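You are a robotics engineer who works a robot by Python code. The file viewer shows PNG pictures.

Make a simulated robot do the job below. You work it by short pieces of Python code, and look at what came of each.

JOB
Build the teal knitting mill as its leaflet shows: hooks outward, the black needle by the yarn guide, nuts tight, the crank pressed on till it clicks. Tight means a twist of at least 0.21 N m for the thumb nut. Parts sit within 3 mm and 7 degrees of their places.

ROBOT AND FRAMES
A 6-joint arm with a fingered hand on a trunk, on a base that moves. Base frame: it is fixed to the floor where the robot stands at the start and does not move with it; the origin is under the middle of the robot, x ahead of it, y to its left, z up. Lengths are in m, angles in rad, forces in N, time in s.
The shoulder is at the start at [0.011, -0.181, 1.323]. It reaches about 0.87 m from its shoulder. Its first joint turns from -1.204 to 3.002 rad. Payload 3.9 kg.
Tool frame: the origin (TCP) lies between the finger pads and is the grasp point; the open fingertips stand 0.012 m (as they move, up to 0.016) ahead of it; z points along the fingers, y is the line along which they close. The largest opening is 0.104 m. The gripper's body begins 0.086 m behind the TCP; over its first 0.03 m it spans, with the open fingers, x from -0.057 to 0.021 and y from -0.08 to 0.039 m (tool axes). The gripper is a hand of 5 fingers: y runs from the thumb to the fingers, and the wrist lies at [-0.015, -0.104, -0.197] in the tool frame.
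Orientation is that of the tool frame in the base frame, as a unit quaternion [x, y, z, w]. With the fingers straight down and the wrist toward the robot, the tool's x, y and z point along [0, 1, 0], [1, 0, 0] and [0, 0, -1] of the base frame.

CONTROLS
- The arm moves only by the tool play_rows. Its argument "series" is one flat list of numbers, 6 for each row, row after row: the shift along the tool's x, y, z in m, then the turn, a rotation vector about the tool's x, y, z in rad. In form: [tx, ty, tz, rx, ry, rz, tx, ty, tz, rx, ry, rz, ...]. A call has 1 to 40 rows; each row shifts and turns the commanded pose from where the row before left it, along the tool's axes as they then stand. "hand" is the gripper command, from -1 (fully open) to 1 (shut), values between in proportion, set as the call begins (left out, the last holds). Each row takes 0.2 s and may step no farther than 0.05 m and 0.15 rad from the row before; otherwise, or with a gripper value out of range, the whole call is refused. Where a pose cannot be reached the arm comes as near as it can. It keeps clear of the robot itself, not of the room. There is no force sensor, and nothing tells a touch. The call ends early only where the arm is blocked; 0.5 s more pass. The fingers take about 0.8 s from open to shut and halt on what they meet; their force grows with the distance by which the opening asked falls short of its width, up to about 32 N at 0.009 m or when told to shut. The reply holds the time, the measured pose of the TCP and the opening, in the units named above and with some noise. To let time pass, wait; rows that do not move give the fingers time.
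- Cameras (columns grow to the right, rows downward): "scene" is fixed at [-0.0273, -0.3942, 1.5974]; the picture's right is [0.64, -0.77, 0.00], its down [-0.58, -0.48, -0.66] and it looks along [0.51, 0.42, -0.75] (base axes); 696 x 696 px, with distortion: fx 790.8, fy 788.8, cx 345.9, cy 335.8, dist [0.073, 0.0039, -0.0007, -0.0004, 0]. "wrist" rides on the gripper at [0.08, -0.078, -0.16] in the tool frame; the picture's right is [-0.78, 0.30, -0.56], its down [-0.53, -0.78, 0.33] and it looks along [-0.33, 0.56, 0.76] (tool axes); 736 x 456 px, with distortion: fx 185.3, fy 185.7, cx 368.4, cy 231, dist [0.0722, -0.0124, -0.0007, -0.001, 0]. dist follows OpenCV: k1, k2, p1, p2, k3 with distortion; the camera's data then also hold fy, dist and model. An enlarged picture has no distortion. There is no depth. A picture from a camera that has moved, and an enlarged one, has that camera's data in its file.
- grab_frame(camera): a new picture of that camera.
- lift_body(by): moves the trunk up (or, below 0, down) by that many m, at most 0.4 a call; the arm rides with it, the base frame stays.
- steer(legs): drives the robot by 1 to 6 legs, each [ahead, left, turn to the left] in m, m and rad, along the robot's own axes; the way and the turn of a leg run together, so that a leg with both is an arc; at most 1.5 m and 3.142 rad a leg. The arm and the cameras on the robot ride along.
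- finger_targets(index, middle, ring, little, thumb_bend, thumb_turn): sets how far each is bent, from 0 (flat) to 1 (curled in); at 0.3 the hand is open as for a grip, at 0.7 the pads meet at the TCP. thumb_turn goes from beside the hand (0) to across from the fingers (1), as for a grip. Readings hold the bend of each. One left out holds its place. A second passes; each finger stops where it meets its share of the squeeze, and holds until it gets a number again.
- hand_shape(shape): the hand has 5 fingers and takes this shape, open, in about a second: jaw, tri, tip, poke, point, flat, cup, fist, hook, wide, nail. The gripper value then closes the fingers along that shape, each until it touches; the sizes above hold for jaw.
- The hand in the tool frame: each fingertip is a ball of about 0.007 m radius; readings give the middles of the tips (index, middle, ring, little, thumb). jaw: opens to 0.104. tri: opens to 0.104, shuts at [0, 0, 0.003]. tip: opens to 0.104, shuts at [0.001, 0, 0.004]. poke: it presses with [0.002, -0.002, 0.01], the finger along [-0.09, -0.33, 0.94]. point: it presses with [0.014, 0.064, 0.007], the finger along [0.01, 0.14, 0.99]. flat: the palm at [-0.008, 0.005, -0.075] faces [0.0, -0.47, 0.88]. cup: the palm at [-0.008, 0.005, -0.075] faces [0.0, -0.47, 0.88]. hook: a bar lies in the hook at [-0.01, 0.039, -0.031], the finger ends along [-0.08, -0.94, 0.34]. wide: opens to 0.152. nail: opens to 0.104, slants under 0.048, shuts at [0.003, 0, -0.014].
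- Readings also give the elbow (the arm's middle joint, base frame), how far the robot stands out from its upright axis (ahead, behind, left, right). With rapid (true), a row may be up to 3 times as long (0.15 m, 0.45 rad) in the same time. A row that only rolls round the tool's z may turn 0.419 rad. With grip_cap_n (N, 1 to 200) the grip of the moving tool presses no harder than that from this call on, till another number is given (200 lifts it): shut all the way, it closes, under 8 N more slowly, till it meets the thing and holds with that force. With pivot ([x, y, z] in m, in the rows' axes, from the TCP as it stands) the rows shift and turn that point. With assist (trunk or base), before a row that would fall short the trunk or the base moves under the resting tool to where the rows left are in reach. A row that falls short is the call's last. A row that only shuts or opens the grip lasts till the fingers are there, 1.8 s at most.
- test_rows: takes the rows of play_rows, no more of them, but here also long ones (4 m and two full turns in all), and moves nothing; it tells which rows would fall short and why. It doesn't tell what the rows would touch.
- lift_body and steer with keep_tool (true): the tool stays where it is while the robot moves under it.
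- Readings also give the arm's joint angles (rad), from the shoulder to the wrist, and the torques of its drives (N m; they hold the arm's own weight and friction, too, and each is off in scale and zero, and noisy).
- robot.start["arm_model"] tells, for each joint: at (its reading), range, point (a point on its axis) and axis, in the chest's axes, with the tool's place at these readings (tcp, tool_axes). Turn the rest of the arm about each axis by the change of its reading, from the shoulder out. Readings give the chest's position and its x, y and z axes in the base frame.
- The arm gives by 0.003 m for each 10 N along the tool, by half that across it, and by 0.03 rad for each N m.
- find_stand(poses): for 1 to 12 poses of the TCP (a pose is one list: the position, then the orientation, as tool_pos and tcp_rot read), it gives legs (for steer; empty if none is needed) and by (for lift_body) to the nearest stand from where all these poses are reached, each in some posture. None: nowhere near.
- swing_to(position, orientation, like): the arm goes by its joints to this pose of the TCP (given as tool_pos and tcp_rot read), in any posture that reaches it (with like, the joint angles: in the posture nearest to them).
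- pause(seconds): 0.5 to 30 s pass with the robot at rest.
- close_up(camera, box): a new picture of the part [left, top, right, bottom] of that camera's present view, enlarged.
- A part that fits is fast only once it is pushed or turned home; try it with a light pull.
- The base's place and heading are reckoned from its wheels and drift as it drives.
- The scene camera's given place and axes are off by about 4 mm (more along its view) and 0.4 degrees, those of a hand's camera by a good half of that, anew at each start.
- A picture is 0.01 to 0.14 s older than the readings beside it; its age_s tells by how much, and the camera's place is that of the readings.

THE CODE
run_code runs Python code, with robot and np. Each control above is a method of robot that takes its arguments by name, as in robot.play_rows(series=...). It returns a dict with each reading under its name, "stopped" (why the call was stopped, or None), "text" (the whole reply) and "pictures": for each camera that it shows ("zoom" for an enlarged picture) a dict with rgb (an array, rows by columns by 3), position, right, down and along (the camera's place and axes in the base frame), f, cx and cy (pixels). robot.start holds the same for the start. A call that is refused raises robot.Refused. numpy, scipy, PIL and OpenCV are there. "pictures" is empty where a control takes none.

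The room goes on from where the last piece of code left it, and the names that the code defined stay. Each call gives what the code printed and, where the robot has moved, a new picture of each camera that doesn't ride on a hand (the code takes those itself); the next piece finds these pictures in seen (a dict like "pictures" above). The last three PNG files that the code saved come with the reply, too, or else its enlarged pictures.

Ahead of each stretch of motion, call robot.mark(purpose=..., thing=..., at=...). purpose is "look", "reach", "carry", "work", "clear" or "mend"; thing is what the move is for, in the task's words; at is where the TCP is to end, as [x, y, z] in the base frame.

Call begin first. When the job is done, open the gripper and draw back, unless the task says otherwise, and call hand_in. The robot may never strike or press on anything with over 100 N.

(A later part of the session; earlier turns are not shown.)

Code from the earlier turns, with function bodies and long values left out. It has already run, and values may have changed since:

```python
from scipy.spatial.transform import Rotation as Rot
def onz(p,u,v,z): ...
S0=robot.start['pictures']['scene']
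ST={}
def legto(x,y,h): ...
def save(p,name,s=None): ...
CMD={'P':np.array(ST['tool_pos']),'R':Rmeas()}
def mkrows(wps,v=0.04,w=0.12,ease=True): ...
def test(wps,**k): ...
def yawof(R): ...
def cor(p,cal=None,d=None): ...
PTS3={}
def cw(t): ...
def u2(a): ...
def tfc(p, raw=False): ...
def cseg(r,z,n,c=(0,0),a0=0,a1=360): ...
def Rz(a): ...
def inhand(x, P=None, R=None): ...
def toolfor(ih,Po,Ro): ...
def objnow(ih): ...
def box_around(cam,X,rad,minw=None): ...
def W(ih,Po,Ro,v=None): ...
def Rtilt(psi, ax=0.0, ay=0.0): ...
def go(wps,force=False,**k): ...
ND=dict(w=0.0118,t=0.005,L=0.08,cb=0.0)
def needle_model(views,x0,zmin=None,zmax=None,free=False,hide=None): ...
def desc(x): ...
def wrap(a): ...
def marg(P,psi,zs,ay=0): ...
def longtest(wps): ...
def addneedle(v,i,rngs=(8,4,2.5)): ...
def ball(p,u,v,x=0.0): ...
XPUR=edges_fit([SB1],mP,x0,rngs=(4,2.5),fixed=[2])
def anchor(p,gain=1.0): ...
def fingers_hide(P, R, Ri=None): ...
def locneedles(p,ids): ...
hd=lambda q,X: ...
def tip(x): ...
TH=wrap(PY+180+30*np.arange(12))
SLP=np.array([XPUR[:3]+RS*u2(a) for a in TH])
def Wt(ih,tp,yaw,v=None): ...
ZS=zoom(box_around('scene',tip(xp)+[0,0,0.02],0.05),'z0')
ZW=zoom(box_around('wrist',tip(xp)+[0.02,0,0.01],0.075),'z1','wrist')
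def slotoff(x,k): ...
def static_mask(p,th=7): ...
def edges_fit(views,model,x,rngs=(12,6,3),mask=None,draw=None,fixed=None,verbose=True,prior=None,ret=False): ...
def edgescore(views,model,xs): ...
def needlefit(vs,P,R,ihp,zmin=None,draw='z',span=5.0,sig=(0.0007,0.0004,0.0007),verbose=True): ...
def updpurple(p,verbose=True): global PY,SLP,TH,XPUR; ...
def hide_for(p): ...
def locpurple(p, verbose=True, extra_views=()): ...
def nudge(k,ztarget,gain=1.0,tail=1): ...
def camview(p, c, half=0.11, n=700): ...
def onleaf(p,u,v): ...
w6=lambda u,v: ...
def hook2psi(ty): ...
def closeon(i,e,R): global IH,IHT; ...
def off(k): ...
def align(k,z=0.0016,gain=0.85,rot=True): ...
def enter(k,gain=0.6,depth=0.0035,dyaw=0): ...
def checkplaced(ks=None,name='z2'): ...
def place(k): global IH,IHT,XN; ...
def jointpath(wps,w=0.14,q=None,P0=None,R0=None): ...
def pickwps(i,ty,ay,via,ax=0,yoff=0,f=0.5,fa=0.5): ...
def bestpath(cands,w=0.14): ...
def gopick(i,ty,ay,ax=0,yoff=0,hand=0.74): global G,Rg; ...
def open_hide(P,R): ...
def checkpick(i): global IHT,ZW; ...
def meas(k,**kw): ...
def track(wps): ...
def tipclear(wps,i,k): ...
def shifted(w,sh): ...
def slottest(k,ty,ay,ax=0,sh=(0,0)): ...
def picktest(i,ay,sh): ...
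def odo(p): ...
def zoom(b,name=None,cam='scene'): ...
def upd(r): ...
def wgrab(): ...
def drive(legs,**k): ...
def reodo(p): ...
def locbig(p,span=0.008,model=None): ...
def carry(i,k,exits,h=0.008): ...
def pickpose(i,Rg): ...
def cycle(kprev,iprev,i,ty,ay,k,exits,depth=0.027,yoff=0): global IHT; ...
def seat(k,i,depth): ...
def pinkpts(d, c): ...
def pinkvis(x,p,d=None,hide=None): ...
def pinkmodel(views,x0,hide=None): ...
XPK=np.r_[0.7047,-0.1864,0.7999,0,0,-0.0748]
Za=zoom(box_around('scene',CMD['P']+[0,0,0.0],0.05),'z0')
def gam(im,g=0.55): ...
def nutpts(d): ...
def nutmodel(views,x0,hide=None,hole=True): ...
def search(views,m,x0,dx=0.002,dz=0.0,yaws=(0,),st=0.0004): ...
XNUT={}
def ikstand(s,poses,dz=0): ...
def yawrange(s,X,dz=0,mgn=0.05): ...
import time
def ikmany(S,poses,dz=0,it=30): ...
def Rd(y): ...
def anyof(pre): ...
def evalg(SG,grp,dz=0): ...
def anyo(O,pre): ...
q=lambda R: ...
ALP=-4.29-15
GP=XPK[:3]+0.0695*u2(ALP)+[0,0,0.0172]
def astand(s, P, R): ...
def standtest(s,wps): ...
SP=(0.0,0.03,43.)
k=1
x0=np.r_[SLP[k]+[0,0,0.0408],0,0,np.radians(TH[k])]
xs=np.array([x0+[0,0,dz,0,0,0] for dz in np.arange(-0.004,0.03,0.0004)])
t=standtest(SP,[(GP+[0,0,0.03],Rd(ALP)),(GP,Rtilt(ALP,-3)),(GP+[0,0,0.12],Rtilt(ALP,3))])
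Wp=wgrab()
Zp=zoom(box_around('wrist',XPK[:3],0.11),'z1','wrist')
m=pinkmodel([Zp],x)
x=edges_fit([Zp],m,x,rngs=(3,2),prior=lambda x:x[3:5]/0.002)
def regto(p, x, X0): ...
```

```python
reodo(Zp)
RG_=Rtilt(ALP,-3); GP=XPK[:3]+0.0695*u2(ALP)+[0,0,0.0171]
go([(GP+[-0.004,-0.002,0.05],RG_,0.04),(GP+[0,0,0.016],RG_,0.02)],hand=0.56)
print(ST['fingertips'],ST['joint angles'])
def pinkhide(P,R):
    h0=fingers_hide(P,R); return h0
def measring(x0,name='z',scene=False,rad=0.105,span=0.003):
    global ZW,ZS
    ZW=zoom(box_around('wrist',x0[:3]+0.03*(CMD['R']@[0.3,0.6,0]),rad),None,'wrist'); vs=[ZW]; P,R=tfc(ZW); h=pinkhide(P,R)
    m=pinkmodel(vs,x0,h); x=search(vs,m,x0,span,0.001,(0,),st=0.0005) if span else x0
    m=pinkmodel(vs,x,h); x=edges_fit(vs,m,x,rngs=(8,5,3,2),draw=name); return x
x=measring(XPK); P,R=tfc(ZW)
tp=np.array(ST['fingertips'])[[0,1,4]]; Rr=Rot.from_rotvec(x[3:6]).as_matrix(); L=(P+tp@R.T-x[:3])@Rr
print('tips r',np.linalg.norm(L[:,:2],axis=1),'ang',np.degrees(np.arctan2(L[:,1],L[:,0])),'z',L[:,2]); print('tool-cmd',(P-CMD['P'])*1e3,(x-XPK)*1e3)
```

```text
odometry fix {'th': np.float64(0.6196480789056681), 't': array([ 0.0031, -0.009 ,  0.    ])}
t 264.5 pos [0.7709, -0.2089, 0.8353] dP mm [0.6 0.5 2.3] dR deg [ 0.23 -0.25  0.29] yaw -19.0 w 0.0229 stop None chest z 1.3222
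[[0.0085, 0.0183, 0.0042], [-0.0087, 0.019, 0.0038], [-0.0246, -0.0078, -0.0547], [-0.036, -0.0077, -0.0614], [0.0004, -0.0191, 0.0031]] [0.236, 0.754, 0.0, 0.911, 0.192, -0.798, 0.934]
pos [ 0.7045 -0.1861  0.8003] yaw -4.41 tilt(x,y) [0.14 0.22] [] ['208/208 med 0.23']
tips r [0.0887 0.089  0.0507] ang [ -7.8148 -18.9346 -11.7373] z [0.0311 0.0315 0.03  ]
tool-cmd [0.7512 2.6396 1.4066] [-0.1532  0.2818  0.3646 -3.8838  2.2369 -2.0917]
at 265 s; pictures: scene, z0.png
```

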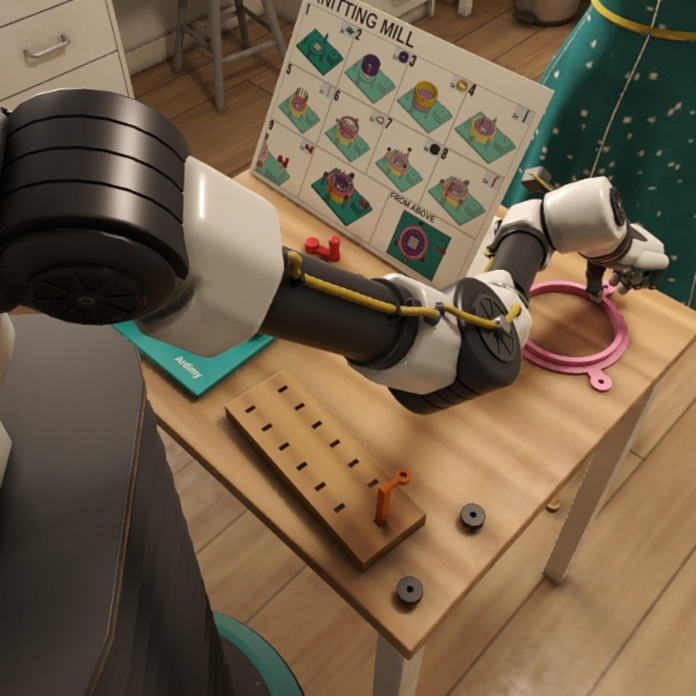

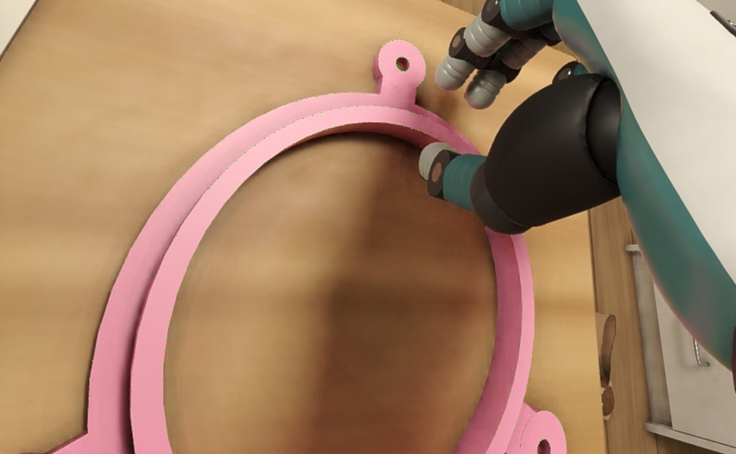

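```python
d=-0.0026*CMD['R'][:,0]-0.0003*u2(ALP); d[2]=0; P=CMD['P']+d
go([(P+[0,0,-0.010],None,0.01),(P+[0,0,-0.0172],None,0.008)],ease=False)
x=measring(XPK,span=0); P,R=tfc(ZW)
def tipsin(x):
    P,R=tfc(ZW); tp=np.array(ST['fingertips'])[[0,1,4]]; Rr=Rot.from_rotvec(x[3:6]).as_matrix(); L=(P+tp@R.T-x[:3])@Rr
    print('tips r',np.linalg.norm(L[:,:2],axis=1),'ang',np.degrees(np.arctan2(L[:,1],L[:,0])),'z',L[:,2],'tool-cmd',((P-CMD['P'])*1e3).round(1)); return L
L=tipsin(x)
```

```text
t 265.5 pos [0.7703, -0.2098, 0.8175] dP mm [1.1 1.9 1.7] dR deg [ 0.14 -0.31  0.13] yaw -19.2 w 0.0229 stop None chest z 1.3222
pos [ 0.7045 -0.1858  0.7993] yaw -4.30 tilt(x,y) [0.23 0.08] [] ['211/217 med 0.23']
tips r [0.0889 0.0897 0.0511] ang [ -9.8606 -20.9126 -15.2438] z [0.0143 0.0146 0.0132] tool-cmd [1.3 2.2 0.7]
at 266 s; pictures: scene, z0.png
```

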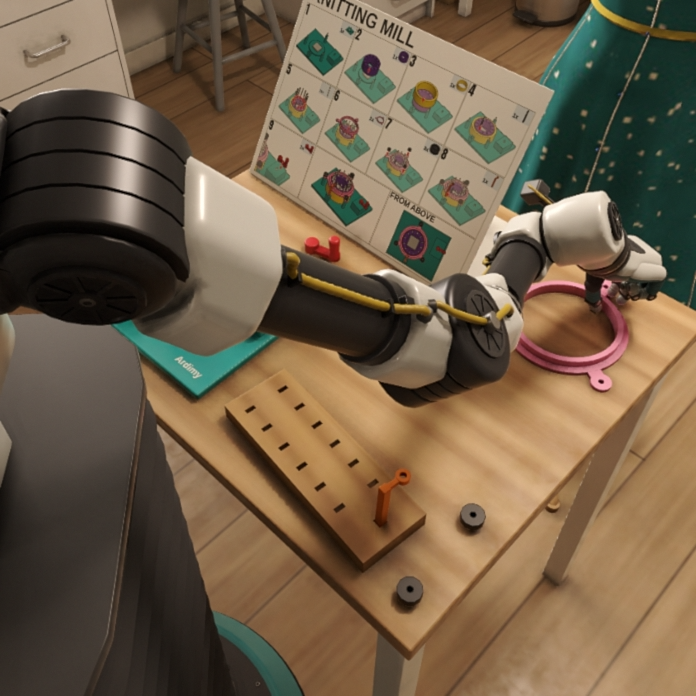

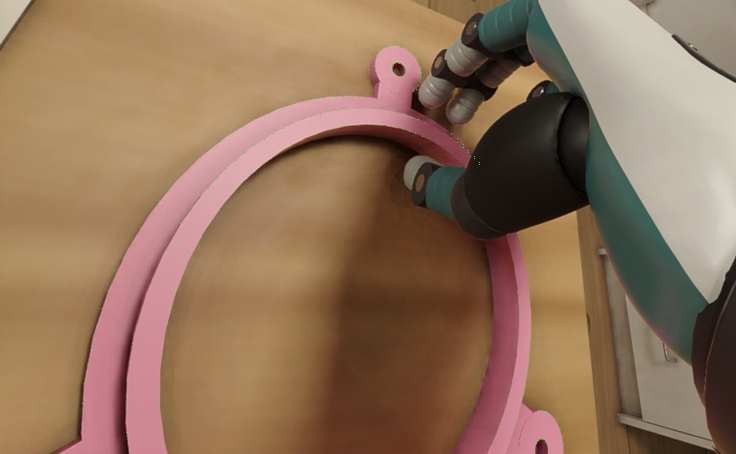

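```python
go([(CMD['P']+[0,0,-0.0011],None)],hand=1,cap=18,tail=3,ease=False); print(ST['fingertips'])
x=measring(XPK,span=0); L=tipsin(x)
```

```text
t 266.8 pos [0.7681, -0.2102, 0.8161] dP mm [-1.1  1.5  1.4] dR deg [ 0.12 -0.47  0.13] yaw -19.2 w 0.0039 stop None chest z 1.3222
[[0.0089, 0.0069, 0.0041], [-0.0084, 0.0109, 0.0041], [-0.0247, -0.0072, -0.0567], [-0.0355, -0.0075, -0.0627], [-0.0006, -0.0111, 0.0018]]
pos [ 0.703  -0.1858  0.7992] yaw -3.45 tilt(x,y) [0.1  0.17] [] ['211/216 med 0.24']
tips r [0.0792 0.0833 0.0607] ang [ -9.7248 -21.945  -16.8933] z [0.0125 0.0125 0.0136] tool-cmd [1.3 1.8 0.5]
at 267 s; pictures: scene, z0.png
```

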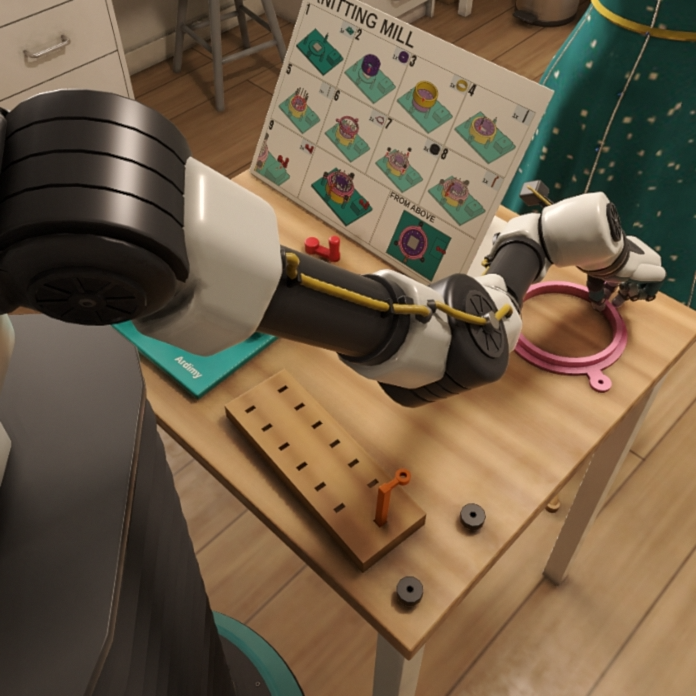

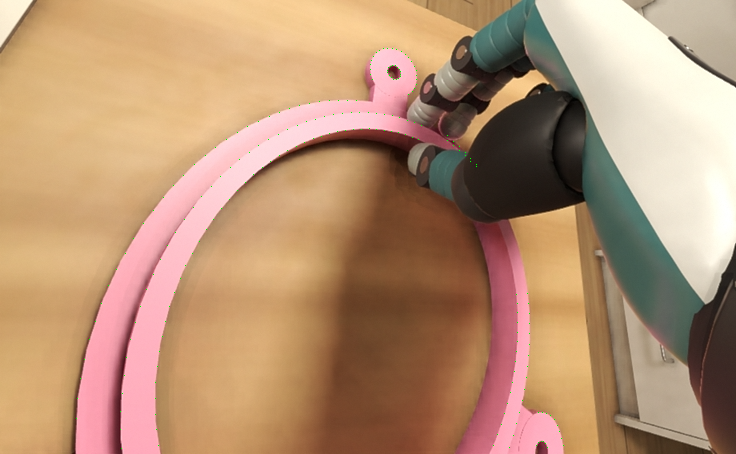

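```python
XR=x.copy(); IH=inhand(XR)
robot.mark(purpose='carry',thing='pink ring',at=[0.499,0.254,0.885])
go([(CMD['P']+[0,0,0.004],None,0.002),(CMD['P']+[-0.002,0,0.025],Rtilt(ALP,-1),0.006)],ease=False,tail=1); print(ST['fingertips'])
ZW=zoom(box_around('wrist',objnow(IH)[:3]+0.03*(CMD['R']@[0.3,0.6,0]),0.105),'z1','wrist')
def ringsearch(p,x0,piv,amax=12):
    P,R=tfc(p); h=pinkhide(P,R); m=pinkmodel([p],x0,h); R0=Rot.from_rotvec(x0[3:6]); xs=[]
    for a in np.arange(-amax,amax+0.1,1):
        for b in np.arange(-amax,amax+0.1,1):
            for c in np.arange(-6,6.1,1):
                Rw=Rot.from_rotvec(R@np.radians([a,b,c])); xs.append(np.r_[piv+Rw.apply(x0[:3]-piv),(Rw*R0).as_rotvec()])
    xs=np.array(xs); _L=ND['L']; ND['L']=10; s=np.concatenate([edgescore([p],m,xs[i:i+3000]) for i in range(0,len(xs),3000)]); ND['L']=_L; x=xs[s.argmax()]
    m=pinkmodel([p],x,h); return edges_fit([p],m,x,rngs=(10,7,5,3,2),draw='z')
x=ringsearch(ZW,objnow(IH),CMD['P']+[0,0,-0.004]); L=tipsin(x)
```

```text
t 268.5 pos [0.7671, -0.2119, 0.841] dP mm [-0.1 -0.2  1.3] dR deg [-0.   -0.56  0.12] yaw -19.2 w 0.0047 stop None chest z 1.3221
[[0.0082, 0.0077, 0.0042], [-0.0098, 0.0116, 0.0044], [-0.0251, -0.0049, -0.0661], [-0.0374, -0.0069, -0.071], [-0.0002, -0.0086, 0.0019]]
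pos [ 0.7003 -0.1858  0.8353] yaw -4.64 tilt(x,y) [ 8.07 -3.85] [] ['199/210 med 0.22']
tips r [0.078  0.0823 0.0613] ang [ -9.6939 -22.5058 -16.2151] z [0.0122 0.0129 0.0117] tool-cmd [-0.5  1.  -0.3]
at 269 s; pictures: scene, z1.png, z0.png
```

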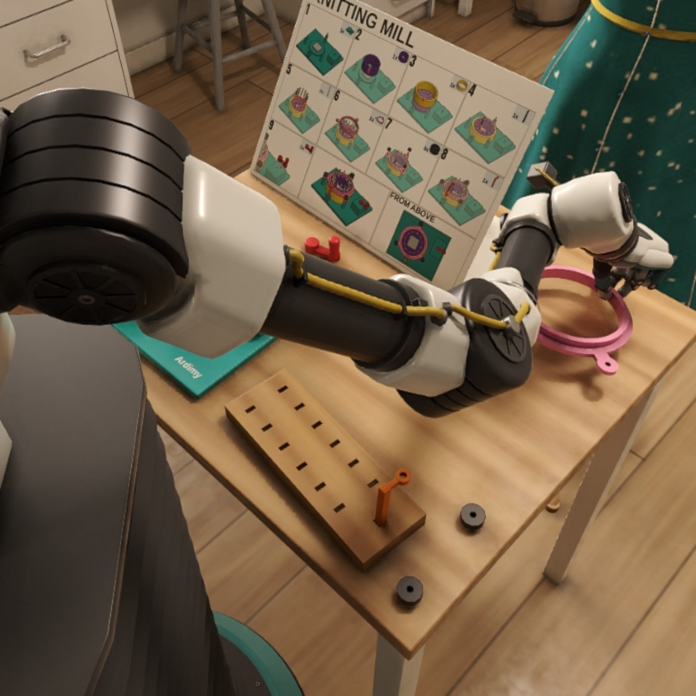

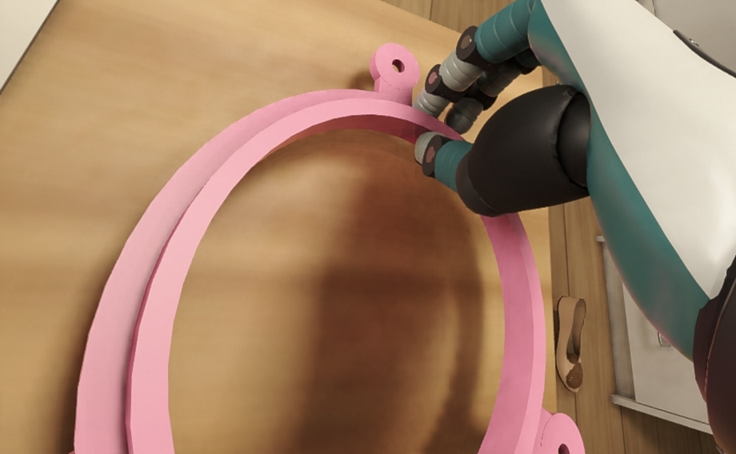

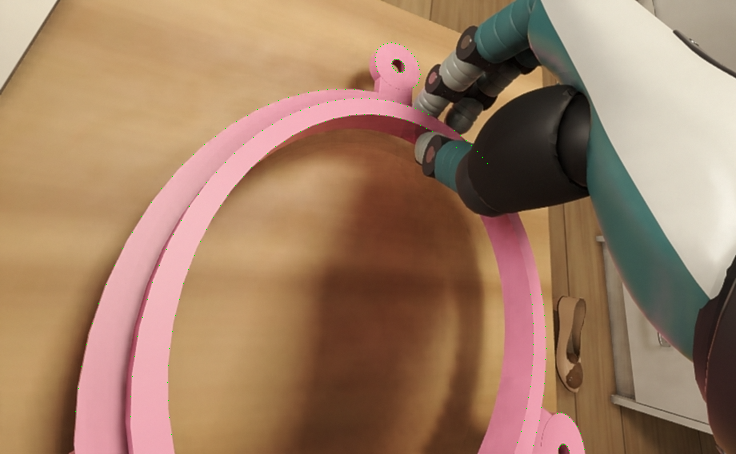

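```python
XR=x.copy(); anchor(ZW); IH=inhand(XR)
XM=np.r_[np.mean([PTS3['stud%d'%i] for i in (1,2,3)],0)]; MY=np.mean([wrap(np.degrees(np.arctan2(*(PTS3['stud%d'%i]-XM)[1::-1]))-a) for i,a in ((1,120),(2,0),(3,-120))]); print(XM,MY)
g3={'ring':[toolfor(IH,[XM[0],XM[1],z],Rz(MY)) for z in (0.874,0.93)]}
for y in range(-140,131,10):
    g3['A%d'%y]=[(XNUT['A'][:3]+[0,0,z],Rd(y)) for z in (0,0.06)]
    for i in (1,2,3): g3['s%d_%d'%(i,y)]=[(PTS3['stud%d'%i]+[0,0,0.005],Rd(y))]
SG3=np.array([(x,y,h) for x in (-0.11,-0.08,-0.05,-0.02) for y in (0.36,0.39,0.42,0.45) for h in (10,15,20,25)])
O3=evalg(SG3,g3)
def spans(O,pre,j,mg=0.05):
    ys=[y for y in range(-140,131,10) if O[pre+'%d'%y][j]>mg]; out=[]
    for y in ys:
        if out and y-out[-1][1]==10: out[-1][1]=y
        else: out.append([y,y])
    return out
for j in range(len(SG3)):
    if spans(O3,'A',j,0.08) and O3['ring'][j]>0.05: print(SG3[j],'ring %.2f'%O3['ring'][j],'A',spans(O3,'A',j,0.08),'s1',spans(O3,'s1_',j),'s2',spans(O3,'s2_',j),'s3',spans(O3,'s3_',j))
```

```text
[0.4333 0.276  0.8777] -3.066187938248665
[-0.11  0.36 10.  ] ring 0.19 A [[-90, 0]] s1 [[40, 120]] s2 [[-70, 80]] s3 [[-100, 110]]
[-0.11  0.36 15.  ] ring 0.29 A [[-100, 0]] s1 [[20, 120]] s2 [[-80, 80]] s3 [[-90, 110]]
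[-0.11  0.36 20.  ] ring 0.40 A [[-100, -20]] s1 [[-90, -90], [0, 120]] s2 [[-90, 90]] s3 [[-90, 120]]
[-0.11  0.36 25.  ] ring 0.50 A [[-110, -100], [-80, -80]] s1 [[-90, 120]] s2 [[-100, 100]] s3 [[-80, 130]]
[-0.11  0.39 10.  ] ring 0.27 A [[-80, -20]] s1 [[20, 110]] s2 [[-70, 70]] s3 [[-100, 110]]
[-0.11  0.39 15.  ] ring 0.37 A [[-90, -20]] s1 [[0, 110]] s2 [[-80, 80]] s3 [[-90, 110]]
[-0.11  0.39 20.  ] ring 0.48 A [[-90, -70], [-50, -10]] s1 [[-90, 120]] s2 [[-90, 90]] s3 [[-90, 120]]
[-0.11  0.39 25.  ] ring 0.59 A [[-100, -100], [-80, -80], [-60, -60], [-30, -10]] s1 [[-80, 120]] s2 [[-100, 100]] s3 [[-80, 130]]
[-0.11  0.42 15.  ] ring 0.45 A [[-60, -40]] s1 [[-100, -80], [-30, 110]] s2 [[-90, 80]] s3 [[-90, 110]]
[-0.11  0.42 20.  ] ring 0.56 A [[-70, -70], [-50, -30]] s1 [[-90, 120]] s2 [[-100, 90]] s3 [[-90, 120]]
[-0.11  0.42 25.  ] ring 0.67 A [[-80, -60], [-40, -30]] s1 [[-80, 120]] s2 [[-110, 100]] s3 [[-80, 130]]
[-0.08  0.36 10.  ] ring 0.16 A [[-110, 10]] s1 [[40, 110]] s2 [[-90, 90]] s3 [[-100, 110]]
[-0.08  0.36 15.  ] ring 0.25 A [[-110, -10]] s1 [[30, 110]] s2 [[-90, 100]] s3 [[-90, 110]]
[-0.08  0.36 20.  ] ring 0.36 A [[-120, -70], [0, 10]] s1 [[10, 110]] s2 [[-100, 110]] s3 [[-80, 120]]
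[-0.08  0.36 25.  ] ring 0.47 A [[-120, -120], [-100, -100]] s1 [[-80, -80], [-10, 120]] s2 [[-120, 120]] s3 [[-80, 130]]
[-0.08  0.39 10.  ] ring 0.23 A [[-100, -10]] s1 [[30, 110]] s2 [[-90, 90]] s3 [[-100, 110]]
[-0.08  0.39 15.  ] ring 0.34 A [[-100, -10]] s1 [[10, 110]] s2 [[-100, 100]] s3 [[-90, 110]]
[-0.08  0.39 20.  ] ring 0.45 A [[-110, -90], [-70, -70], [-30, -20], [0, 0]] s1 [[-90, -90], [-10, 110]] s2 [[-110, 110]] s3 [[-80, 120]]
[-0.08  0.39 25.  ] ring 0.56 A [[-110, -110], [-90, -90]] s1 [[-80, 120]] s2 [[-120, 120]] s3 [[-80, 130]]
[-0.08  0.42 10.  ] ring 0.32 A [[-80, -30]] s1 [[10, 100]] s2 [[-90, 90]] s3 [[-100, 110]]
[-0.08  0.42 15.  ] ring 0.43 A [[-90, -40], [-20, -20]] s1 [[0, 110]] s2 [[-100, 100]] s3 [[-90, 120]]
[-0.08  0.42 20.  ] ring 0.54 A [[-90, -90], [-70, -60], [-40, -30]] s1 [[-90, 110]] s2 [[-110, 110]] s3 [[-80, 130]]
[-0.08  0.45 15.  ] ring 0.52 A [[-60, -50]] s1 [[-90, -70], [-40, 110]] s2 [[-110, 100]] s3 [[-90, 120]]
[-0.08  0.45 20.  ] ring 0.63 A [[-70, -40]] s1 [[-90, 120]] s2 [[-120, 100]] s3 [[-80, 130]]
[-0.08  0.45 25.  ] ring 0.61 A [[-80, -40]] s1 [[-80, 120]] s2 [[-130, 110]] s3 [[-80, 0], [80, 130]]
[-0.05  0.36 10.  ] ring 0.11 A [[-120, 20]] s1 [[50, 100]] s2 [[-100, 110]] s3 [[-100, 110]]
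[-0.05  0.36 15.  ] ring 0.21 A [[-130, -60], [-10, -10], [10, 10]] s1 [[40, 100]] s2 [[-110, 120]] s3 [[-90, 120]]
[-0.05  0.36 20.  ] ring 0.32 A [[-130, -90]] s1 [[30, 110]] s2 [[-130, 130]] s3 [[-80, 130]]
[-0.05  0.36 25.  ] ring 0.44 A [[-130, -130], [-110, -110]] s1 [[10, 120]] s2 [[-100, 130]] s3 [[-80, 130]]
[-0.05  0.39 10.  ] ring 0.20 A [[-110, 0]] s1 [[40, 100]] s2 [[-110, 110]] s3 [[-100, 110]]
[-0.05  0.39 15.  ] ring 0.31 A [[-120, -70], [-50, -20]] s1 [[20, 100]] s2 [[-120, 120]] s3 [[-90, 120]]
[-0.05  0.39 20.  ] ring 0.42 A [[-120, -110], [-90, -90], [0, 0]] s1 [[10, 110]] s2 [[-130, 130]] s3 [[-80, 130]]
[-0.05  0.39 25.  ] ring 0.54 A [[-110, -110]] s1 [[-80, -80], [-10, 120]] s2 [[-100, 130]] s3 [[-80, 40], [60, 60], [80, 130]]
[-0.05  0.42 10.  ] ring 0.29 A [[-100, -10]] s1 [[20, 100]] s2 [[-110, 110]] s3 [[-100, 110]]
[-0.05  0.42 15.  ] ring 0.41 A [[-100, -20]] s1 [[10, 110]] s2 [[-120, 120]] s3 [[-90, 120]]
[-0.05  0.42 20.  ] ring 0.52 A [[-110, -110], [-90, -80], [-20, -10]] s1 [[-90, -90], [-10, 110]] s2 [[-140, 130]] s3 [[-80, 130]]
[-0.05  0.42 25.  ] ring 0.53 A [[-110, -110]] s1 [[-80, 120]] s2 [[-100, 130]] s3 [[-70, 10], [80, 130]]
[-0.05  0.45 10.  ] ring 0.39 A [[-80, -30]] s1 [[10, 100]] s2 [[-120, 100]] s3 [[-90, 110]]
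[-0.05  0.45 15.  ] ring 0.50 A [[-90, -30]] s1 [[-10, 110]] s2 [[-130, 120]] s3 [[-90, 120]]
[-0.05  0.45 20.  ] ring 0.57 A [[-90, -70], [-50, -30]] s1 [[-90, 120]] s2 [[-140, -140], [-120, 130]] s3 [[-80, 20], [50, 50], [70, 130]]
[-0.02  0.36 10.  ] ring 0.06 A [[-130, -50], [-20, -10], [20, 20]] s1 [[60, 100]] s2 [[-120, 130]] s3 [[-100, 110]]
[-0.02  0.36 15.  ] ring 0.16 A [[-140, -80], [10, 30]] s1 [[50, 100]] s2 [[-140, -140], [-120, 130]] s3 [[-90, 120]]
[-0.02  0.36 20.  ] ring 0.27 A [[-140, -120]] s1 [[40, 110]] s2 [[-100, 120]] s3 [[-80, 130]]
[-0.02  0.39 10.  ] ring 0.15 A [[-120, -20]] s1 [[50, 100]] s2 [[-130, 130]] s3 [[-100, 110]]
[-0.02  0.39 15.  ] ring 0.26 A [[-130, -80], [10, 10]] s1 [[30, 100]] s2 [[-110, 120]] s3 [[-90, 120]]
[-0.02  0.39 20.  ] ring 0.38 A [[-130, -130], [-110, -100]] s1 [[20, 110]] s2 [[-100, 120]] s3 [[-80, 130]]
[-0.02  0.39 25.  ] ring 0.47 A [[-140, -140]] s1 [[10, 120]] s2 [[-90, 120]] s3 [[-80, 30], [90, 130]]
[-0.02  0.42 10.  ] ring 0.26 A [[-110, -20]] s1 [[30, 100]] s2 [[-130, 130]] s3 [[-90, 110]]
[-0.02  0.42 15.  ] ring 0.38 A [[-120, -90], [-70, -70], [-20, 0]] s1 [[20, 100]] s2 [[-110, 120]] s3 [[-90, 120]]
[-0.02  0.42 20.  ] ring 0.49 A [[-120, -110]] s1 [[10, 110]] s2 [[-100, 120]] s3 [[-80, 40], [80, 130]]
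[-0.02  0.42 25.  ] ring 0.44 A [[-120, -120]] s1 [[-80, -80], [-10, 120]] s2 [[-90, 120]] s3 [[-70, 0], [100, 130]]
[-0.02  0.45 10.  ] ring 0.37 A [[-100, -50], [-30, -20]] s1 [[20, 100]] s2 [[-140, 130]] s3 [[-90, 120]]
[-0.02  0.45 15.  ] ring 0.49 A [[-100, -90], [-50, -30]] s1 [[0, 110]] s2 [[-110, 120]] s3 [[-90, 130]]
[-0.02  0.45 20.  ] ring 0.47 A [[-110, -110], [-20, -20]] s1 [[-90, -90], [-20, 120]] s2 [[-100, 120]] s3 [[-80, 10], [80, 130]]
at 269 s; pictures: none, as the robot has not moved
```

```python
import re
def firstfail(s,wps):
    t=standtest(s,wps)
    if t.startswith('every'): return None,''
    return int(re.search(r'row (\d+)',t).group(1))-1,t[t.find('('):][:60]
t0=time.time()
for s in [(-0.055,0.44,16),(-0.07,0.44,18),(-0.06,0.455,18),(-0.08,0.43,17),(-0.05,0.45,14)]:
    neutral=[(np.array([0.42,0.0,0.95]),Rd(-30)),(np.array([0.45,0.2,0.95]),Rd(10))]
    res={}
    ys=list(range(30,81,25))+list(range(70,-31,-10)); f,why=firstfail(s,neutral+[(PTS3['stud1']+[0,0,0.003],Rd(y)) for y in ys]); res['s1']=(None if f is None else (f-2,ys[f-2]),why)
    ys=list(range(30,141,10)); f,why=firstfail(s,neutral+[(PTS3['stud2']+[0,0,0.003],Rd(y)) for y in ys]); res['s2+']=(None if f is None else ys[f-2],why)
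    ys=list(range(-30,-151,-10)); f,why=firstfail(s,neutral+[(PTS3['stud2']+[0,0,0.003],Rd(y)) for y in ys]); res['s2-']=(None if f is None else ys[f-2],why)
    ys=list(range(20,-91,-10)); f,why=firstfail(s,neutral+[(PTS3['stud3']+[0,0,0.003],Rd(y)) for y in ys]); res['s3']=(None if f is None else ys[f-2],why)
    res['A']=[y for y in (-80,-60,-40) if firstfail(s,neutral[:1]+[(XNUT['A'][:3]+[0,0.03,0.08],Rd(y)),(XNUT['A'][:3]+[0,-0.01,-0.002],Rd(y))])[0] is None]
    res['ring']=firstfail(s,neutral[:1]+g3['ring'][::-1])
    print(s,res)
print(time.time()-t0)
```

```text
(-0.055, 0.44, 16) {'s1': ((-2, -20), "(row 1: the arm can't take that pose from this posture; shor"), 's2+': (130, "(row 1: the arm can't take that pose from this posture; shor"), 's2-': (-140, "(row 1: the arm can't take that pose from this posture; shor"), 's3': (-80, "(row 1: the arm can't take that pose from this posture; shor"), 'A': [], 'ring': (0, "(row 1: the arm can't take that pose from this posture; shor")}
(-0.07, 0.44, 18) {'s1': ((-2, -20), "(row 1: the arm can't take that pose from this posture; shor"), 's2+': (130, "(row 1: the arm can't take that pose from this posture; shor"), 's2-': (-140, "(row 1: the arm can't take that pose from this posture; shor"), 's3': (-80, "(row 1: the arm can't take that pose from this posture; shor"), 'A': [], 'ring': (0, "(row 1: the arm can't take that pose from this posture; shor")}
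(-0.06, 0.455, 18) {'s1': ((-2, -20), "(row 1: the arm can't take that pose from this posture; shor"), 's2+': (130, "(row 1: the arm can't take that pose from this posture; shor"), 's2-': (-140, "(row 1: the arm can't take that pose from this posture; shor"), 's3': (-80, "(row 1: the arm can't take that pose from this posture; shor"), 'A': [], 'ring': (0, "(row 1: the arm can't take that pose from this posture; shor")}
(-0.08, 0.43, 17) {'s1': ((-2, -20), "(row 1: the arm can't take that pose from this posture; shor"), 's2+': (130, "(row 1: the arm can't take that pose from this posture; shor"), 's2-': (-140, "(row 1: the arm can't take that pose from this posture; shor"), 's3': (-80, "(row 1: the arm can't take that pose from this posture; shor"), 'A': [], 'ring': (0, "(row 1: the arm can't take that pose from this posture; shor")}
(-0.05, 0.45, 14) {'s1': ((-2, -20), "(row 1: the arm can't take that pose from this posture; shor"), 's2+': (130, "(row 1: the arm can't take that pose from this posture; shor"), 's2-': (-140, "(row 1: the arm can't take that pose from this posture; shor"), 's3': (-80, "(row 1: the arm can't take that pose from this posture; shor"), 'A': [], 'ring': (0, "(row 1: the arm can't take that pose from this posture; shor")}
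16.61837673187256
at 269 s; pictures: scene
```

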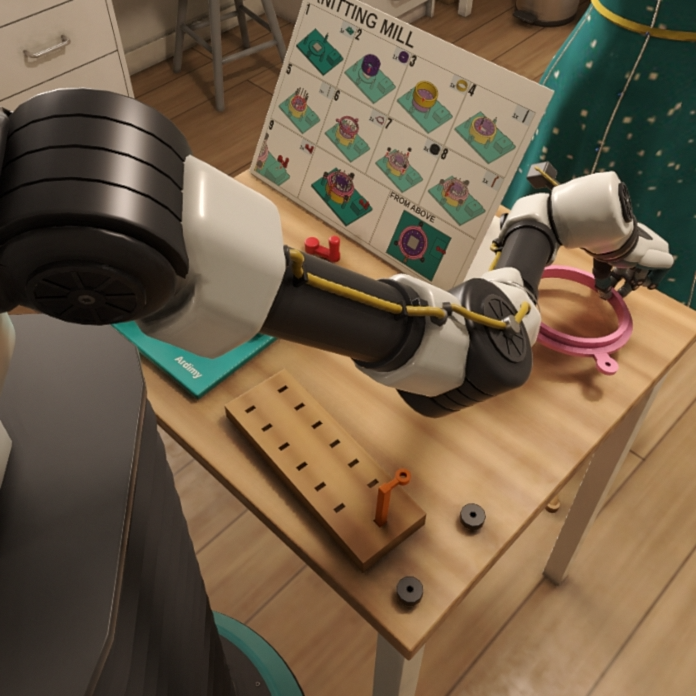

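```python
s=(-0.06,0.445,17)
for X in ([0.42,0,0.95],[0.5,0,0.95],[0.42,0,0.90],[0.5,0.1,0.95],[0.45,-0.15,0.93],[0.45,0.2,0.95]):
    mg,Q=ikmany([s],[(X,Rd(y)) for y in (-60,-30,0)]); print(X,mg.round(2),Q[0,1].round(2))
for X in ([0.42,0,0.95],[0.52,0,0.95]): print(standtest(s,[(X,Rd(-30))]))
```

```text
[0.42, 0, 0.95] [[-1. -1. -1.]] [-0.81  1.62  2.07  0.72 -0.72  1.63]
[0.5, 0, 0.95] [[0.48 0.84 0.71]] [-0.17  1.08  1.68  0.5  -1.09  1.09]
[0.42, 0, 0.9] [[ 0.6 -1.  -1. ]] [-0.79  1.42  1.83  0.33 -0.74  1.74]
[0.5, 0.1, 0.95] [[0.31 0.6  0.69]] [ 0.04  0.72  1.8   0.21 -1.4   0.97]
[0.45, -0.15, 0.93] [[ 0.3  -1.    0.42]] [-0.46  1.32  1.46  1.01 -0.62  0.85]
[0.45, 0.2, 0.95] [[0.19 0.4  0.43]] [ 0.05  0.36  2.   -0.13 -1.61  0.85]
would fall short: row 1 (row 1: the arm can't take that pose from this posture; short by 0.066 m and 0.105 rad; no clear posture reaches the last pose from here; it does with the base -0.071 m ahead and 0.071 to the left; it does with the tool turned by [0.035, 0.524, 0.0] rad about the base axes; with assist the robot looks for a place from which the rows are in reach)
every row is in reach
at 269 s; pictures: scene
```

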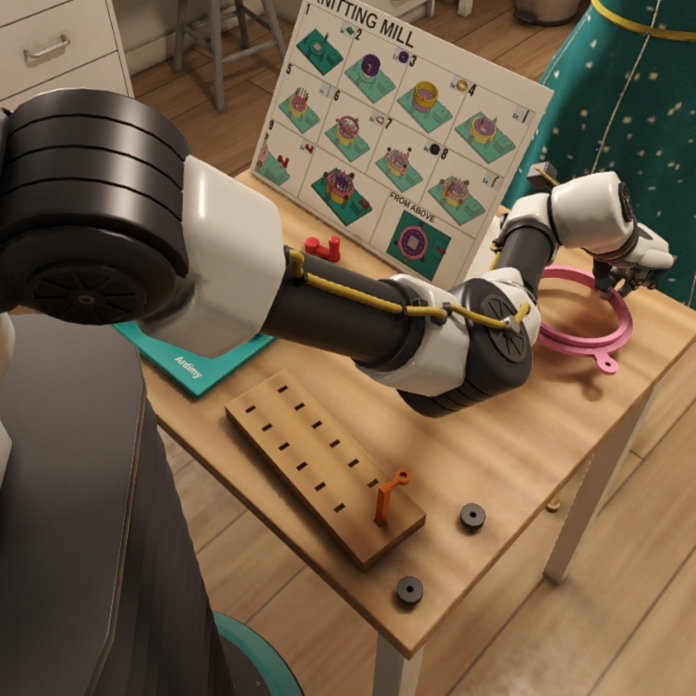

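```python
t0=time.time()
for s in [(-0.055,0.44,16),(-0.07,0.44,18),(-0.08,0.43,15),(-0.05,0.45,14)]:
    neutral=[(np.array([0.53,-0.05,0.94]),Rd(-40)),(np.array([0.5,0.2,0.95]),Rd(10))]
    res={}
    ys=list(range(30,81,25))+list(range(70,-31,-10)); f,why=firstfail(s,neutral+[(PTS3['stud1']+[0,0,0.003],Rd(y)) for y in ys]); res['s1']=(None if f is None else (f-2,ys[f-2]),why[8:40])
    ys=list(range(30,141,10)); f,why=firstfail(s,neutral+[(PTS3['stud2']+[0,0,0.003],Rd(y)) for y in ys]); res['s2+']=(None if f is None else ys[f-2],why[8:40])
    ys=list(range(-30,-151,-10)); f,why=firstfail(s,neutral+[(PTS3['stud2']+[0,0,0.003],Rd(y)) for y in ys]); res['s2-']=(None if f is None else ys[f-2],why[8:40])
    ys=list(range(20,-91,-10)); f,why=firstfail(s,neutral+[(PTS3['stud3']+[0,0,0.003],Rd(y)) for y in ys]); res['s3']=(None if f is None else ys[f-2],why[8:40])
    res['A']=[y for y in (-80,-60,-40) if firstfail(s,neutral[:1]+[(XNUT['A'][:3]+[0.03,0.03,0.06],Rd(y)),(XNUT['A'][:3]+[0,-0.005,-0.002],Rd(y))])[0] is None]
    res['ring']=firstfail(s,neutral[:1]+g3['ring'][::-1])
    print(s,res)
print(time.time()-t0)
```

```text
(-0.055, 0.44, 16) {'s1': ((0, 30), "the arm would meet the robot's b"), 's2+': (130, ' the arm is stretched; short by '), 's2-': (-140, ' the arm is stretched; short by '), 's3': (None, ''), 'A': [-80, -60, -40], 'ring': (None, '')}
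(-0.07, 0.44, 18) {'s1': ((0, 30), "the arm would meet the robot's b"), 's2+': (130, ' the arm is stretched; short by '), 's2-': (-140, ' the arm is stretched; short by '), 's3': (None, ''), 'A': [-80, -60, -40], 'ring': (None, '')}
(-0.08, 0.43, 15) {'s1': ((0, 30), "the arm would meet the robot's b"), 's2+': (110, ' the arm is stretched; short by '), 's2-': (-120, ' the arm is stretched; short by '), 's3': (None, ''), 'A': [-80, -60, -40], 'ring': (None, '')}
(-0.05, 0.45, 14) {'s1': ((0, 30), "the arm would meet the robot's b"), 's2+': (130, ' the arm is stretched; short by '), 's2-': (-140, ' the arm is stretched; short by '), 's3': (None, ''), 'A': [-80, -60, -40], 'ring': (None, '')}
11.779695749282837
at 269 s; pictures: scene
```

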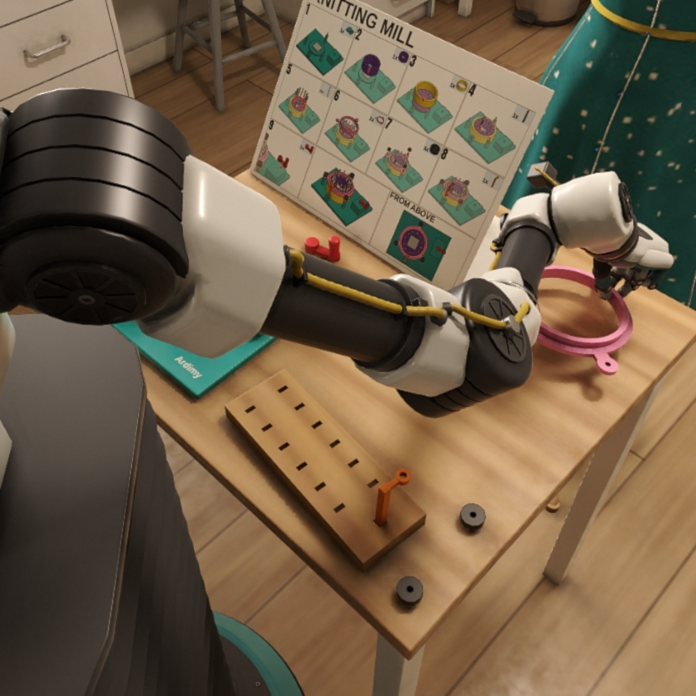

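```python
t0=time.time()
for s in [(-0.05,0.52,20),(-0.07,0.52,25),(-0.05,0.56,15),(-0.03,0.56,20),(-0.08,0.50,28),(-0.03,0.6,12),(-0.1,0.52,22)]:
    neutral=[(np.array([0.58,0.1,0.94]),Rd(-30)),(np.array([0.5,0.28,0.95]),Rd(20))]
    res={}
    ys=[60,85]+list(range(75,-36,-10)); f,why=firstfail(s,neutral+[(PTS3['stud1']+[0,0,0.003],Rd(y)) for y in ys]); res['s1']=(None if f is None else (f-2,ys[f-2]),why[8:40])
    ys=list(range(30,141,10)); f,why=firstfail(s,neutral+[(PTS3['stud2']+[0,0,0.003],Rd(y)) for y in ys]); res['s2+']=(None if f is None else ys[f-2],why[8:40])
    res['C']=[y for y in (-60,-30,0,30) if firstfail(s,neutral[:1]+[(XNUT['C'][:3]+[0.0,0.0,0.06],Rd(y)),(XNUT['C'][:3]+[0.005,-0.005,-0.002],Rd(y))])[0] is None]
    res['ring']=firstfail(s,neutral[:1]+g3['ring'][::-1])
    print(s,res,ikmany([s],[(XNUT['C'][:3],Rd(-20))]+g3['ring'])[1][0].round(2).tolist())
print(time.time()-t0)
```

```text
(-0.05, 0.52, 20) {'s1': ((12, -25), " the arm would meet the robot's "), 's2+': (130, ' the arm is stretched; short by '), 'C': [-60, -30, 0], 'ring': (None, '')} [[0.32, 0.67, 0.89, 0.4, -0.73, 0.42], [-0.13, 0.48, 1.82, -0.14, -1.1, 0.89], [-0.11, 0.58, 1.97, -0.05, -1.27, 0.9]]
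(-0.07, 0.52, 25) {'s1': (None, ''), 's2+': (130, ' the arm is stretched; short by '), 'C': [-60, -30, 0], 'ring': (None, '')} [[0.28, 0.75, 0.83, 0.47, -0.69, 0.45], [-0.2, 0.63, 1.81, -0.09, -1.09, 1.06], [-0.23, 0.78, 1.96, 0.02, -1.22, 1.13]]
(-0.05, 0.56, 15) {'s1': ((13, -35), " the arm would meet the robot's "), 's2+': (110, ' the arm is stretched; short by '), 'C': [-30], 'ring': (None, '')} [[0.62, 0.61, 0.53, 0.44, -0.63, 0.11], [-0.05, 0.48, 1.75, -0.07, -1.05, 0.77], [-0.04, 0.57, 1.9, 0.01, -1.21, 0.79]]
(-0.03, 0.56, 20) {'s1': ((-1, -35), "the arm can't take that pose fro"), 's2+': (140, "the arm can't take that pose fro"), 'C': [-60, -30, 0], 'ring': (None, '')} [[0.25, 0.75, 0.89, 0.53, -0.69, 0.37], [-0.28, 0.66, 1.87, -0.07, -1.04, 1.05], [-0.33, 0.86, 2.02, 0.05, -1.15, 1.16]]
(-0.08, 0.5, 28) {'s1': (None, ''), 's2+': (130, ' the arm is stretched; short by '), 'C': [-60, -30, 0], 'ring': (None, '')} [[0.21, 0.77, 0.88, 0.46, -0.69, 0.55], [-0.22, 0.64, 1.81, -0.11, -1.11, 1.12], [-0.25, 0.8, 1.96, 0.02, -1.25, 1.19]]
(-0.03, 0.6, 12) {'s1': (None, ''), 's2+': (110, ' the arm is stretched; short by '), 'C': [-30], 'ring': (None, '')} [[0.72, 0.61, 0.37, 0.53, -0.59, -0.08], [-0.09, 0.55, 1.76, 0.0, -1.0, 0.76], [-0.09, 0.66, 1.91, 0.09, -1.15, 0.8]]
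(-0.1, 0.52, 22) {'s1': (None, ''), 's2+': (100, ' the arm is stretched; short by '), 'C': [], 'ring': (None, '')} [[0.84, 0.63, 0.13, 0.42, -0.47, 0.05], [-0.01, 0.51, 1.67, -0.1, -1.07, 0.87], [0.01, 0.6, 1.81, -0.01, -1.23, 0.87]]
12.247520208358765
at 269 s; pictures: scene
```

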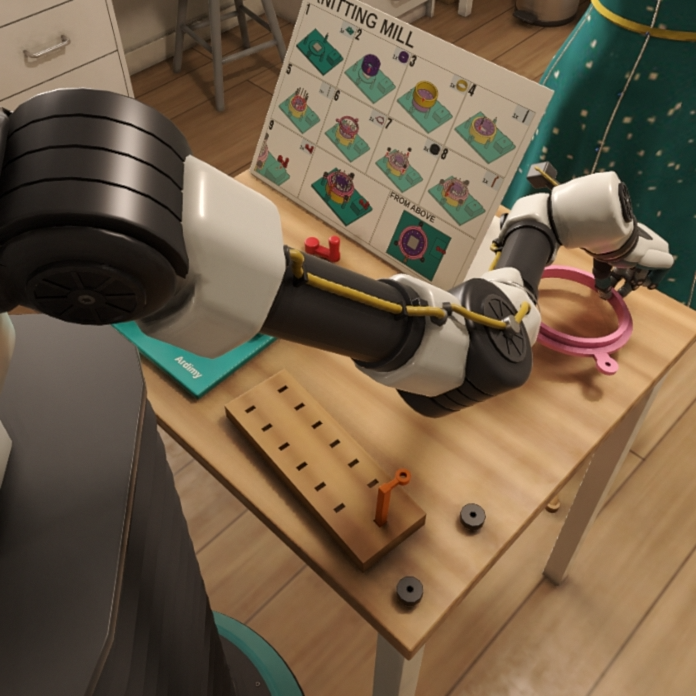

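```python
print('leg',onz(cor(S0),163,558,0.0),'cabinet',onz(cor(S0),30,232,0.0),onz(cor(S0),148,170,0.0))
SQ=(-0.075,0.515,25.)
Pe,Re=toolfor(IH,[XM[0]-0.005,XM[1]-0.02,0.934],Rz(MY)); Pk,Rk=astand(SQ,Pe,Re); print(Pk,yawof(Rk),Pk+Rk@IH[0])
wps=[W(IH,[0.675,-0.19,0.865],Rz(-4),0.02),W(IH,[0.60,-0.17,0.915],Rz(3),0.035),(Pk,Rk,0.035)]
Q,oks=jointpath(wps,0.08); print(Q.round(2)[::3],all(oks)); print(test(wps,w=0.08))
```

```text
leg [0.3079 0.3685 0.    ] cabinet [0.7581 1.4519 0.    ] [1.1828 1.4161 0.    ]
[ 0.6264 -0.0545  0.9491] 0.736121700188434 [ 0.557  -0.0539  0.934 ]
[[ 0.21  0.78  0.95  0.26 -0.84  0.92]
 [-0.01  0.85  1.22  0.16 -0.88  1.15]
 [-0.5   1.18  1.65  0.18 -0.91  1.62]
 [-0.69  1.37  1.89  0.14 -0.97  1.83]
 [-0.94  1.78  1.99  0.1  -0.94  2.26]] False
(12, "would fall short: row 7 (row 7: the arm can't take that pose from this posture; short by 0.021 m and 0.035 rad; another posture of the arm reaches the last pose; with assist the robot looks for a place from which the rows are in reach)\nfingertips at the last pose, as now bent (base frame): [[0.63, -0.045, 0.949], [0.634, -0.063, 0.95], [0.605, -0.077, 1.016], [0.603, -0.089, 1.021], [0.613, -0.053, 0.948]]")
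at 269 s; pictures: scene
```

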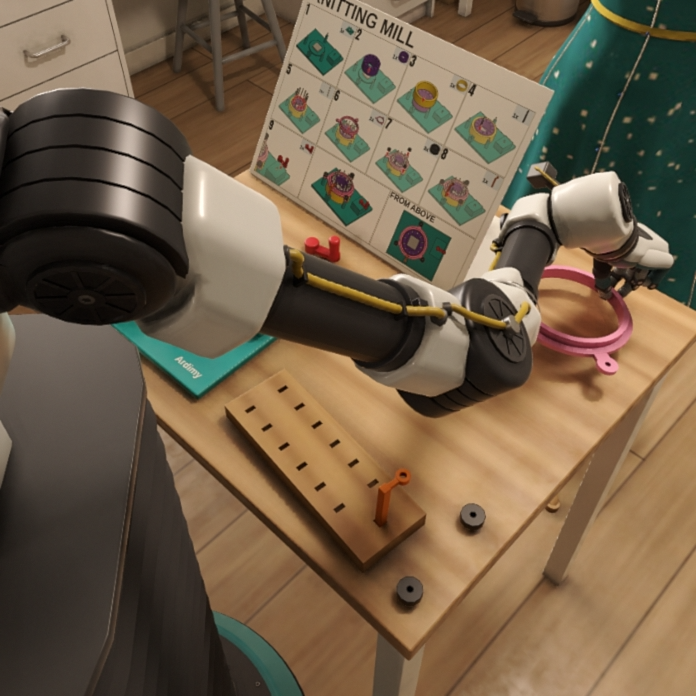

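```python
RINGPTS=np.vstack([cseg(0.082,0.005,18)[0]]+[cseg(0.013,0.005,6,0.1*u2(a)[:2])[0] for a in (0,120,240)])
HANDPTS=np.array([[0.02,0.02,0],[0.02,0.05,-0.03],[-0.02,0.05,-0.03],[-0.055,0.04,-0.07],[0.024,0.055,-0.075],[0.10,-0.06,-0.15],[0.10,-0.1,-0.16],[0.07,-0.055,-0.16]])
def leafclear(X):
    d1=(0.638+0.58*(X[:,2]-0.8)-X[:,0])*0.865; d2=-0.06-X[:,1]; return np.where((d1>0)&(d2>0),np.hypot(d1,d2),np.maximum(d1,d2)).min()
def pathposes(wps,**k):
    rows,_,_=mkrows(wps,**k); P,R=CMD['P'].copy(),CMD['R'].copy(); out=[]
    for r in rows: P=P+R@r[:3]; R=R@Rot.from_rotvec(r[3:]).as_matrix(); out.append((P,R))
    return out
Pe,Re=toolfor(IH,[XM[0],XM[1],0.926],Rz(MY)); Pk,Rk=astand(SQ,Pe,Re); print(Pk+Rk@IH[0])
res=[]
for m1 in ([0.665,-0.175,0.85],[0.65,-0.18,0.855]):
  for m2 in ([0.60,-0.12,0.86],[0.59,-0.10,0.87],[0.61,-0.14,0.86],[0.58,-0.08,0.875],[0.6,-0.1,0.88]):
    for y2 in (0,8,15):
        wps=[W(IH,m1,Rz(-2),0.02),W(IH,m2,Rz(y2),0.03),(Pk,Rk,0.03)]
        cl=min(leafclear(np.vstack([P+(IH[0]+RINGPTS@IH[1].T)@R.T,P+HANDPTS@R.T])) for P,R in pathposes(wps,w=0.08)[1:])
        Q,oks=jointpath(wps,0.08); res.append((all(oks),round(cl,3),np.abs(np.diff(Q,axis=0)).max().round(2),m1,m2,y2,wps))
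for r in sorted(res,key=lambda r:(-r[0],-r[1]))[:14]: print(r[:6])
```

```text
[ 0.5555 -0.0333  0.926 ]
(True, np.float64(0.007), np.float64(0.13), [0.665, -0.175, 0.85], [0.6, -0.12, 0.86], 0)
(True, np.float64(0.007), np.float64(0.13), [0.665, -0.175, 0.85], [0.59, -0.1, 0.87], 0)
(True, np.float64(0.007), np.float64(0.13), [0.665, -0.175, 0.85], [0.61, -0.14, 0.86], 0)
(True, np.float64(0.007), np.float64(0.13), [0.665, -0.175, 0.85], [0.6, -0.1, 0.88], 0)
(True, np.float64(0.007), np.float64(0.16), [0.65, -0.18, 0.855], [0.6, -0.12, 0.86], 0)
(True, np.float64(0.007), np.float64(0.16), [0.65, -0.18, 0.855], [0.59, -0.1, 0.87], 0)
(True, np.float64(0.007), np.float64(0.16), [0.65, -0.18, 0.855], [0.61, -0.14, 0.86], 0)
(True, np.float64(0.007), np.float64(0.16), [0.65, -0.18, 0.855], [0.6, -0.1, 0.88], 0)
(True, np.float64(0.006), np.float64(0.13), [0.665, -0.175, 0.85], [0.61, -0.14, 0.86], 8)
(True, np.float64(0.006), np.float64(0.16), [0.65, -0.18, 0.855], [0.61, -0.14, 0.86], 8)
(True, np.float64(0.004), np.float64(0.13), [0.665, -0.175, 0.85], [0.58, -0.08, 0.875], 0)
(True, np.float64(0.004), np.float64(0.16), [0.65, -0.18, 0.855], [0.58, -0.08, 0.875], 0)
(True, np.float64(0.003), np.float64(0.13), [0.665, -0.175, 0.85], [0.6, -0.12, 0.86], 8)
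(True, np.float64(0.003), np.float64(0.13), [0.665, -0.175, 0.85], [0.59, -0.1, 0.87], 8)
at 269 s; pictures: none, as the robot has not moved
```

```python
s0=np.array(ST['robot x, y, heading'])*[1,1,180/np.pi]; S1=(-0.085,0.16,28.5)
Pl,Rl=toolfor(IH,[0.70,-0.186,0.918],Rz(3)); print(test([(Pl,Rl,0.03)],w=0.06))
def fromstand(sa,sb,P,R): M=Rz(sb[2]-sa[2]); return M@(P-[sa[0],sa[1],0])+[sb[0],sb[1],0],M@R
def legbetween(a,b):
    d=np.array(b[:2])-a[:2]; th=np.radians(b[2]-a[2]); an=-(np.radians(a[2])+th/2); v=np.array([[np.cos(an),-np.sin(an)],[np.sin(an),np.cos(an)]])@d/np.sinc(th/2/np.pi); return [float(v[0]),float(v[1]),float(th)]
cl=[]
for a,b in ((s0,S1),(S1,SQ)):
    for t in np.linspace(0,1,8):
        s=np.array(a)*(1-t)+np.array(b)*t; P,R=fromstand(s0,s,Pl,Rl); cl.append(leafclear(np.vstack([P+(IH[0]+RINGPTS@IH[1].T)@R.T,P+HANDPTS@R.T])))
print(np.round(cl,3),P+R@IH[0],yawof(R))
wps=[(Pl,Rl)]+[astand(SQ,*toolfor(IH,X,Rz(y))) for X,y in (([0.50,0.2,0.918],-8),([0.455,0.26,0.918],MY),([XM[0],XM[1],0.916],MY),([XM[0],XM[1],0.874],MY))]
print(longtest(wps)); Q,oks=jointpath(wps,0.08); print(Q.round(2)[::2],all(oks))
```

```text
(6, 'every row is in reach\nfingertips at the last pose, as now bent (base frame): [[0.772, -0.195, 0.933], [0.772, -0.214, 0.934], [0.74, -0.221, 1.0], [0.736, -0.233, 1.005], [0.754, -0.199, 0.932]]')
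[0.045 0.055 0.068 0.083 0.098 0.114 0.132 0.15  0.15  0.122 0.099 0.08  0.064 0.063 0.065 0.068] [0.5223 0.0855 0.918 ] -29.922289552893073
every row is in reach
[[ 0.21  0.78  0.95  0.26 -0.84  0.92]
 [ 0.11  0.86  1.13  0.27 -0.89  0.97]
 [-0.06  1.    1.35  0.29 -0.89  1.09]
 [-0.08  0.94  1.51  0.21 -0.98  1.11]
 [-0.05  0.82  1.63  0.12 -1.08  1.05]
 [-0.13  0.72  1.85  0.02 -1.18  1.03]
 [-0.17  0.64  1.87 -0.06 -1.18  1.03]
 [-0.16  0.58  1.8  -0.11 -1.12  1.02]] True
at 269 s; pictures: scene
```

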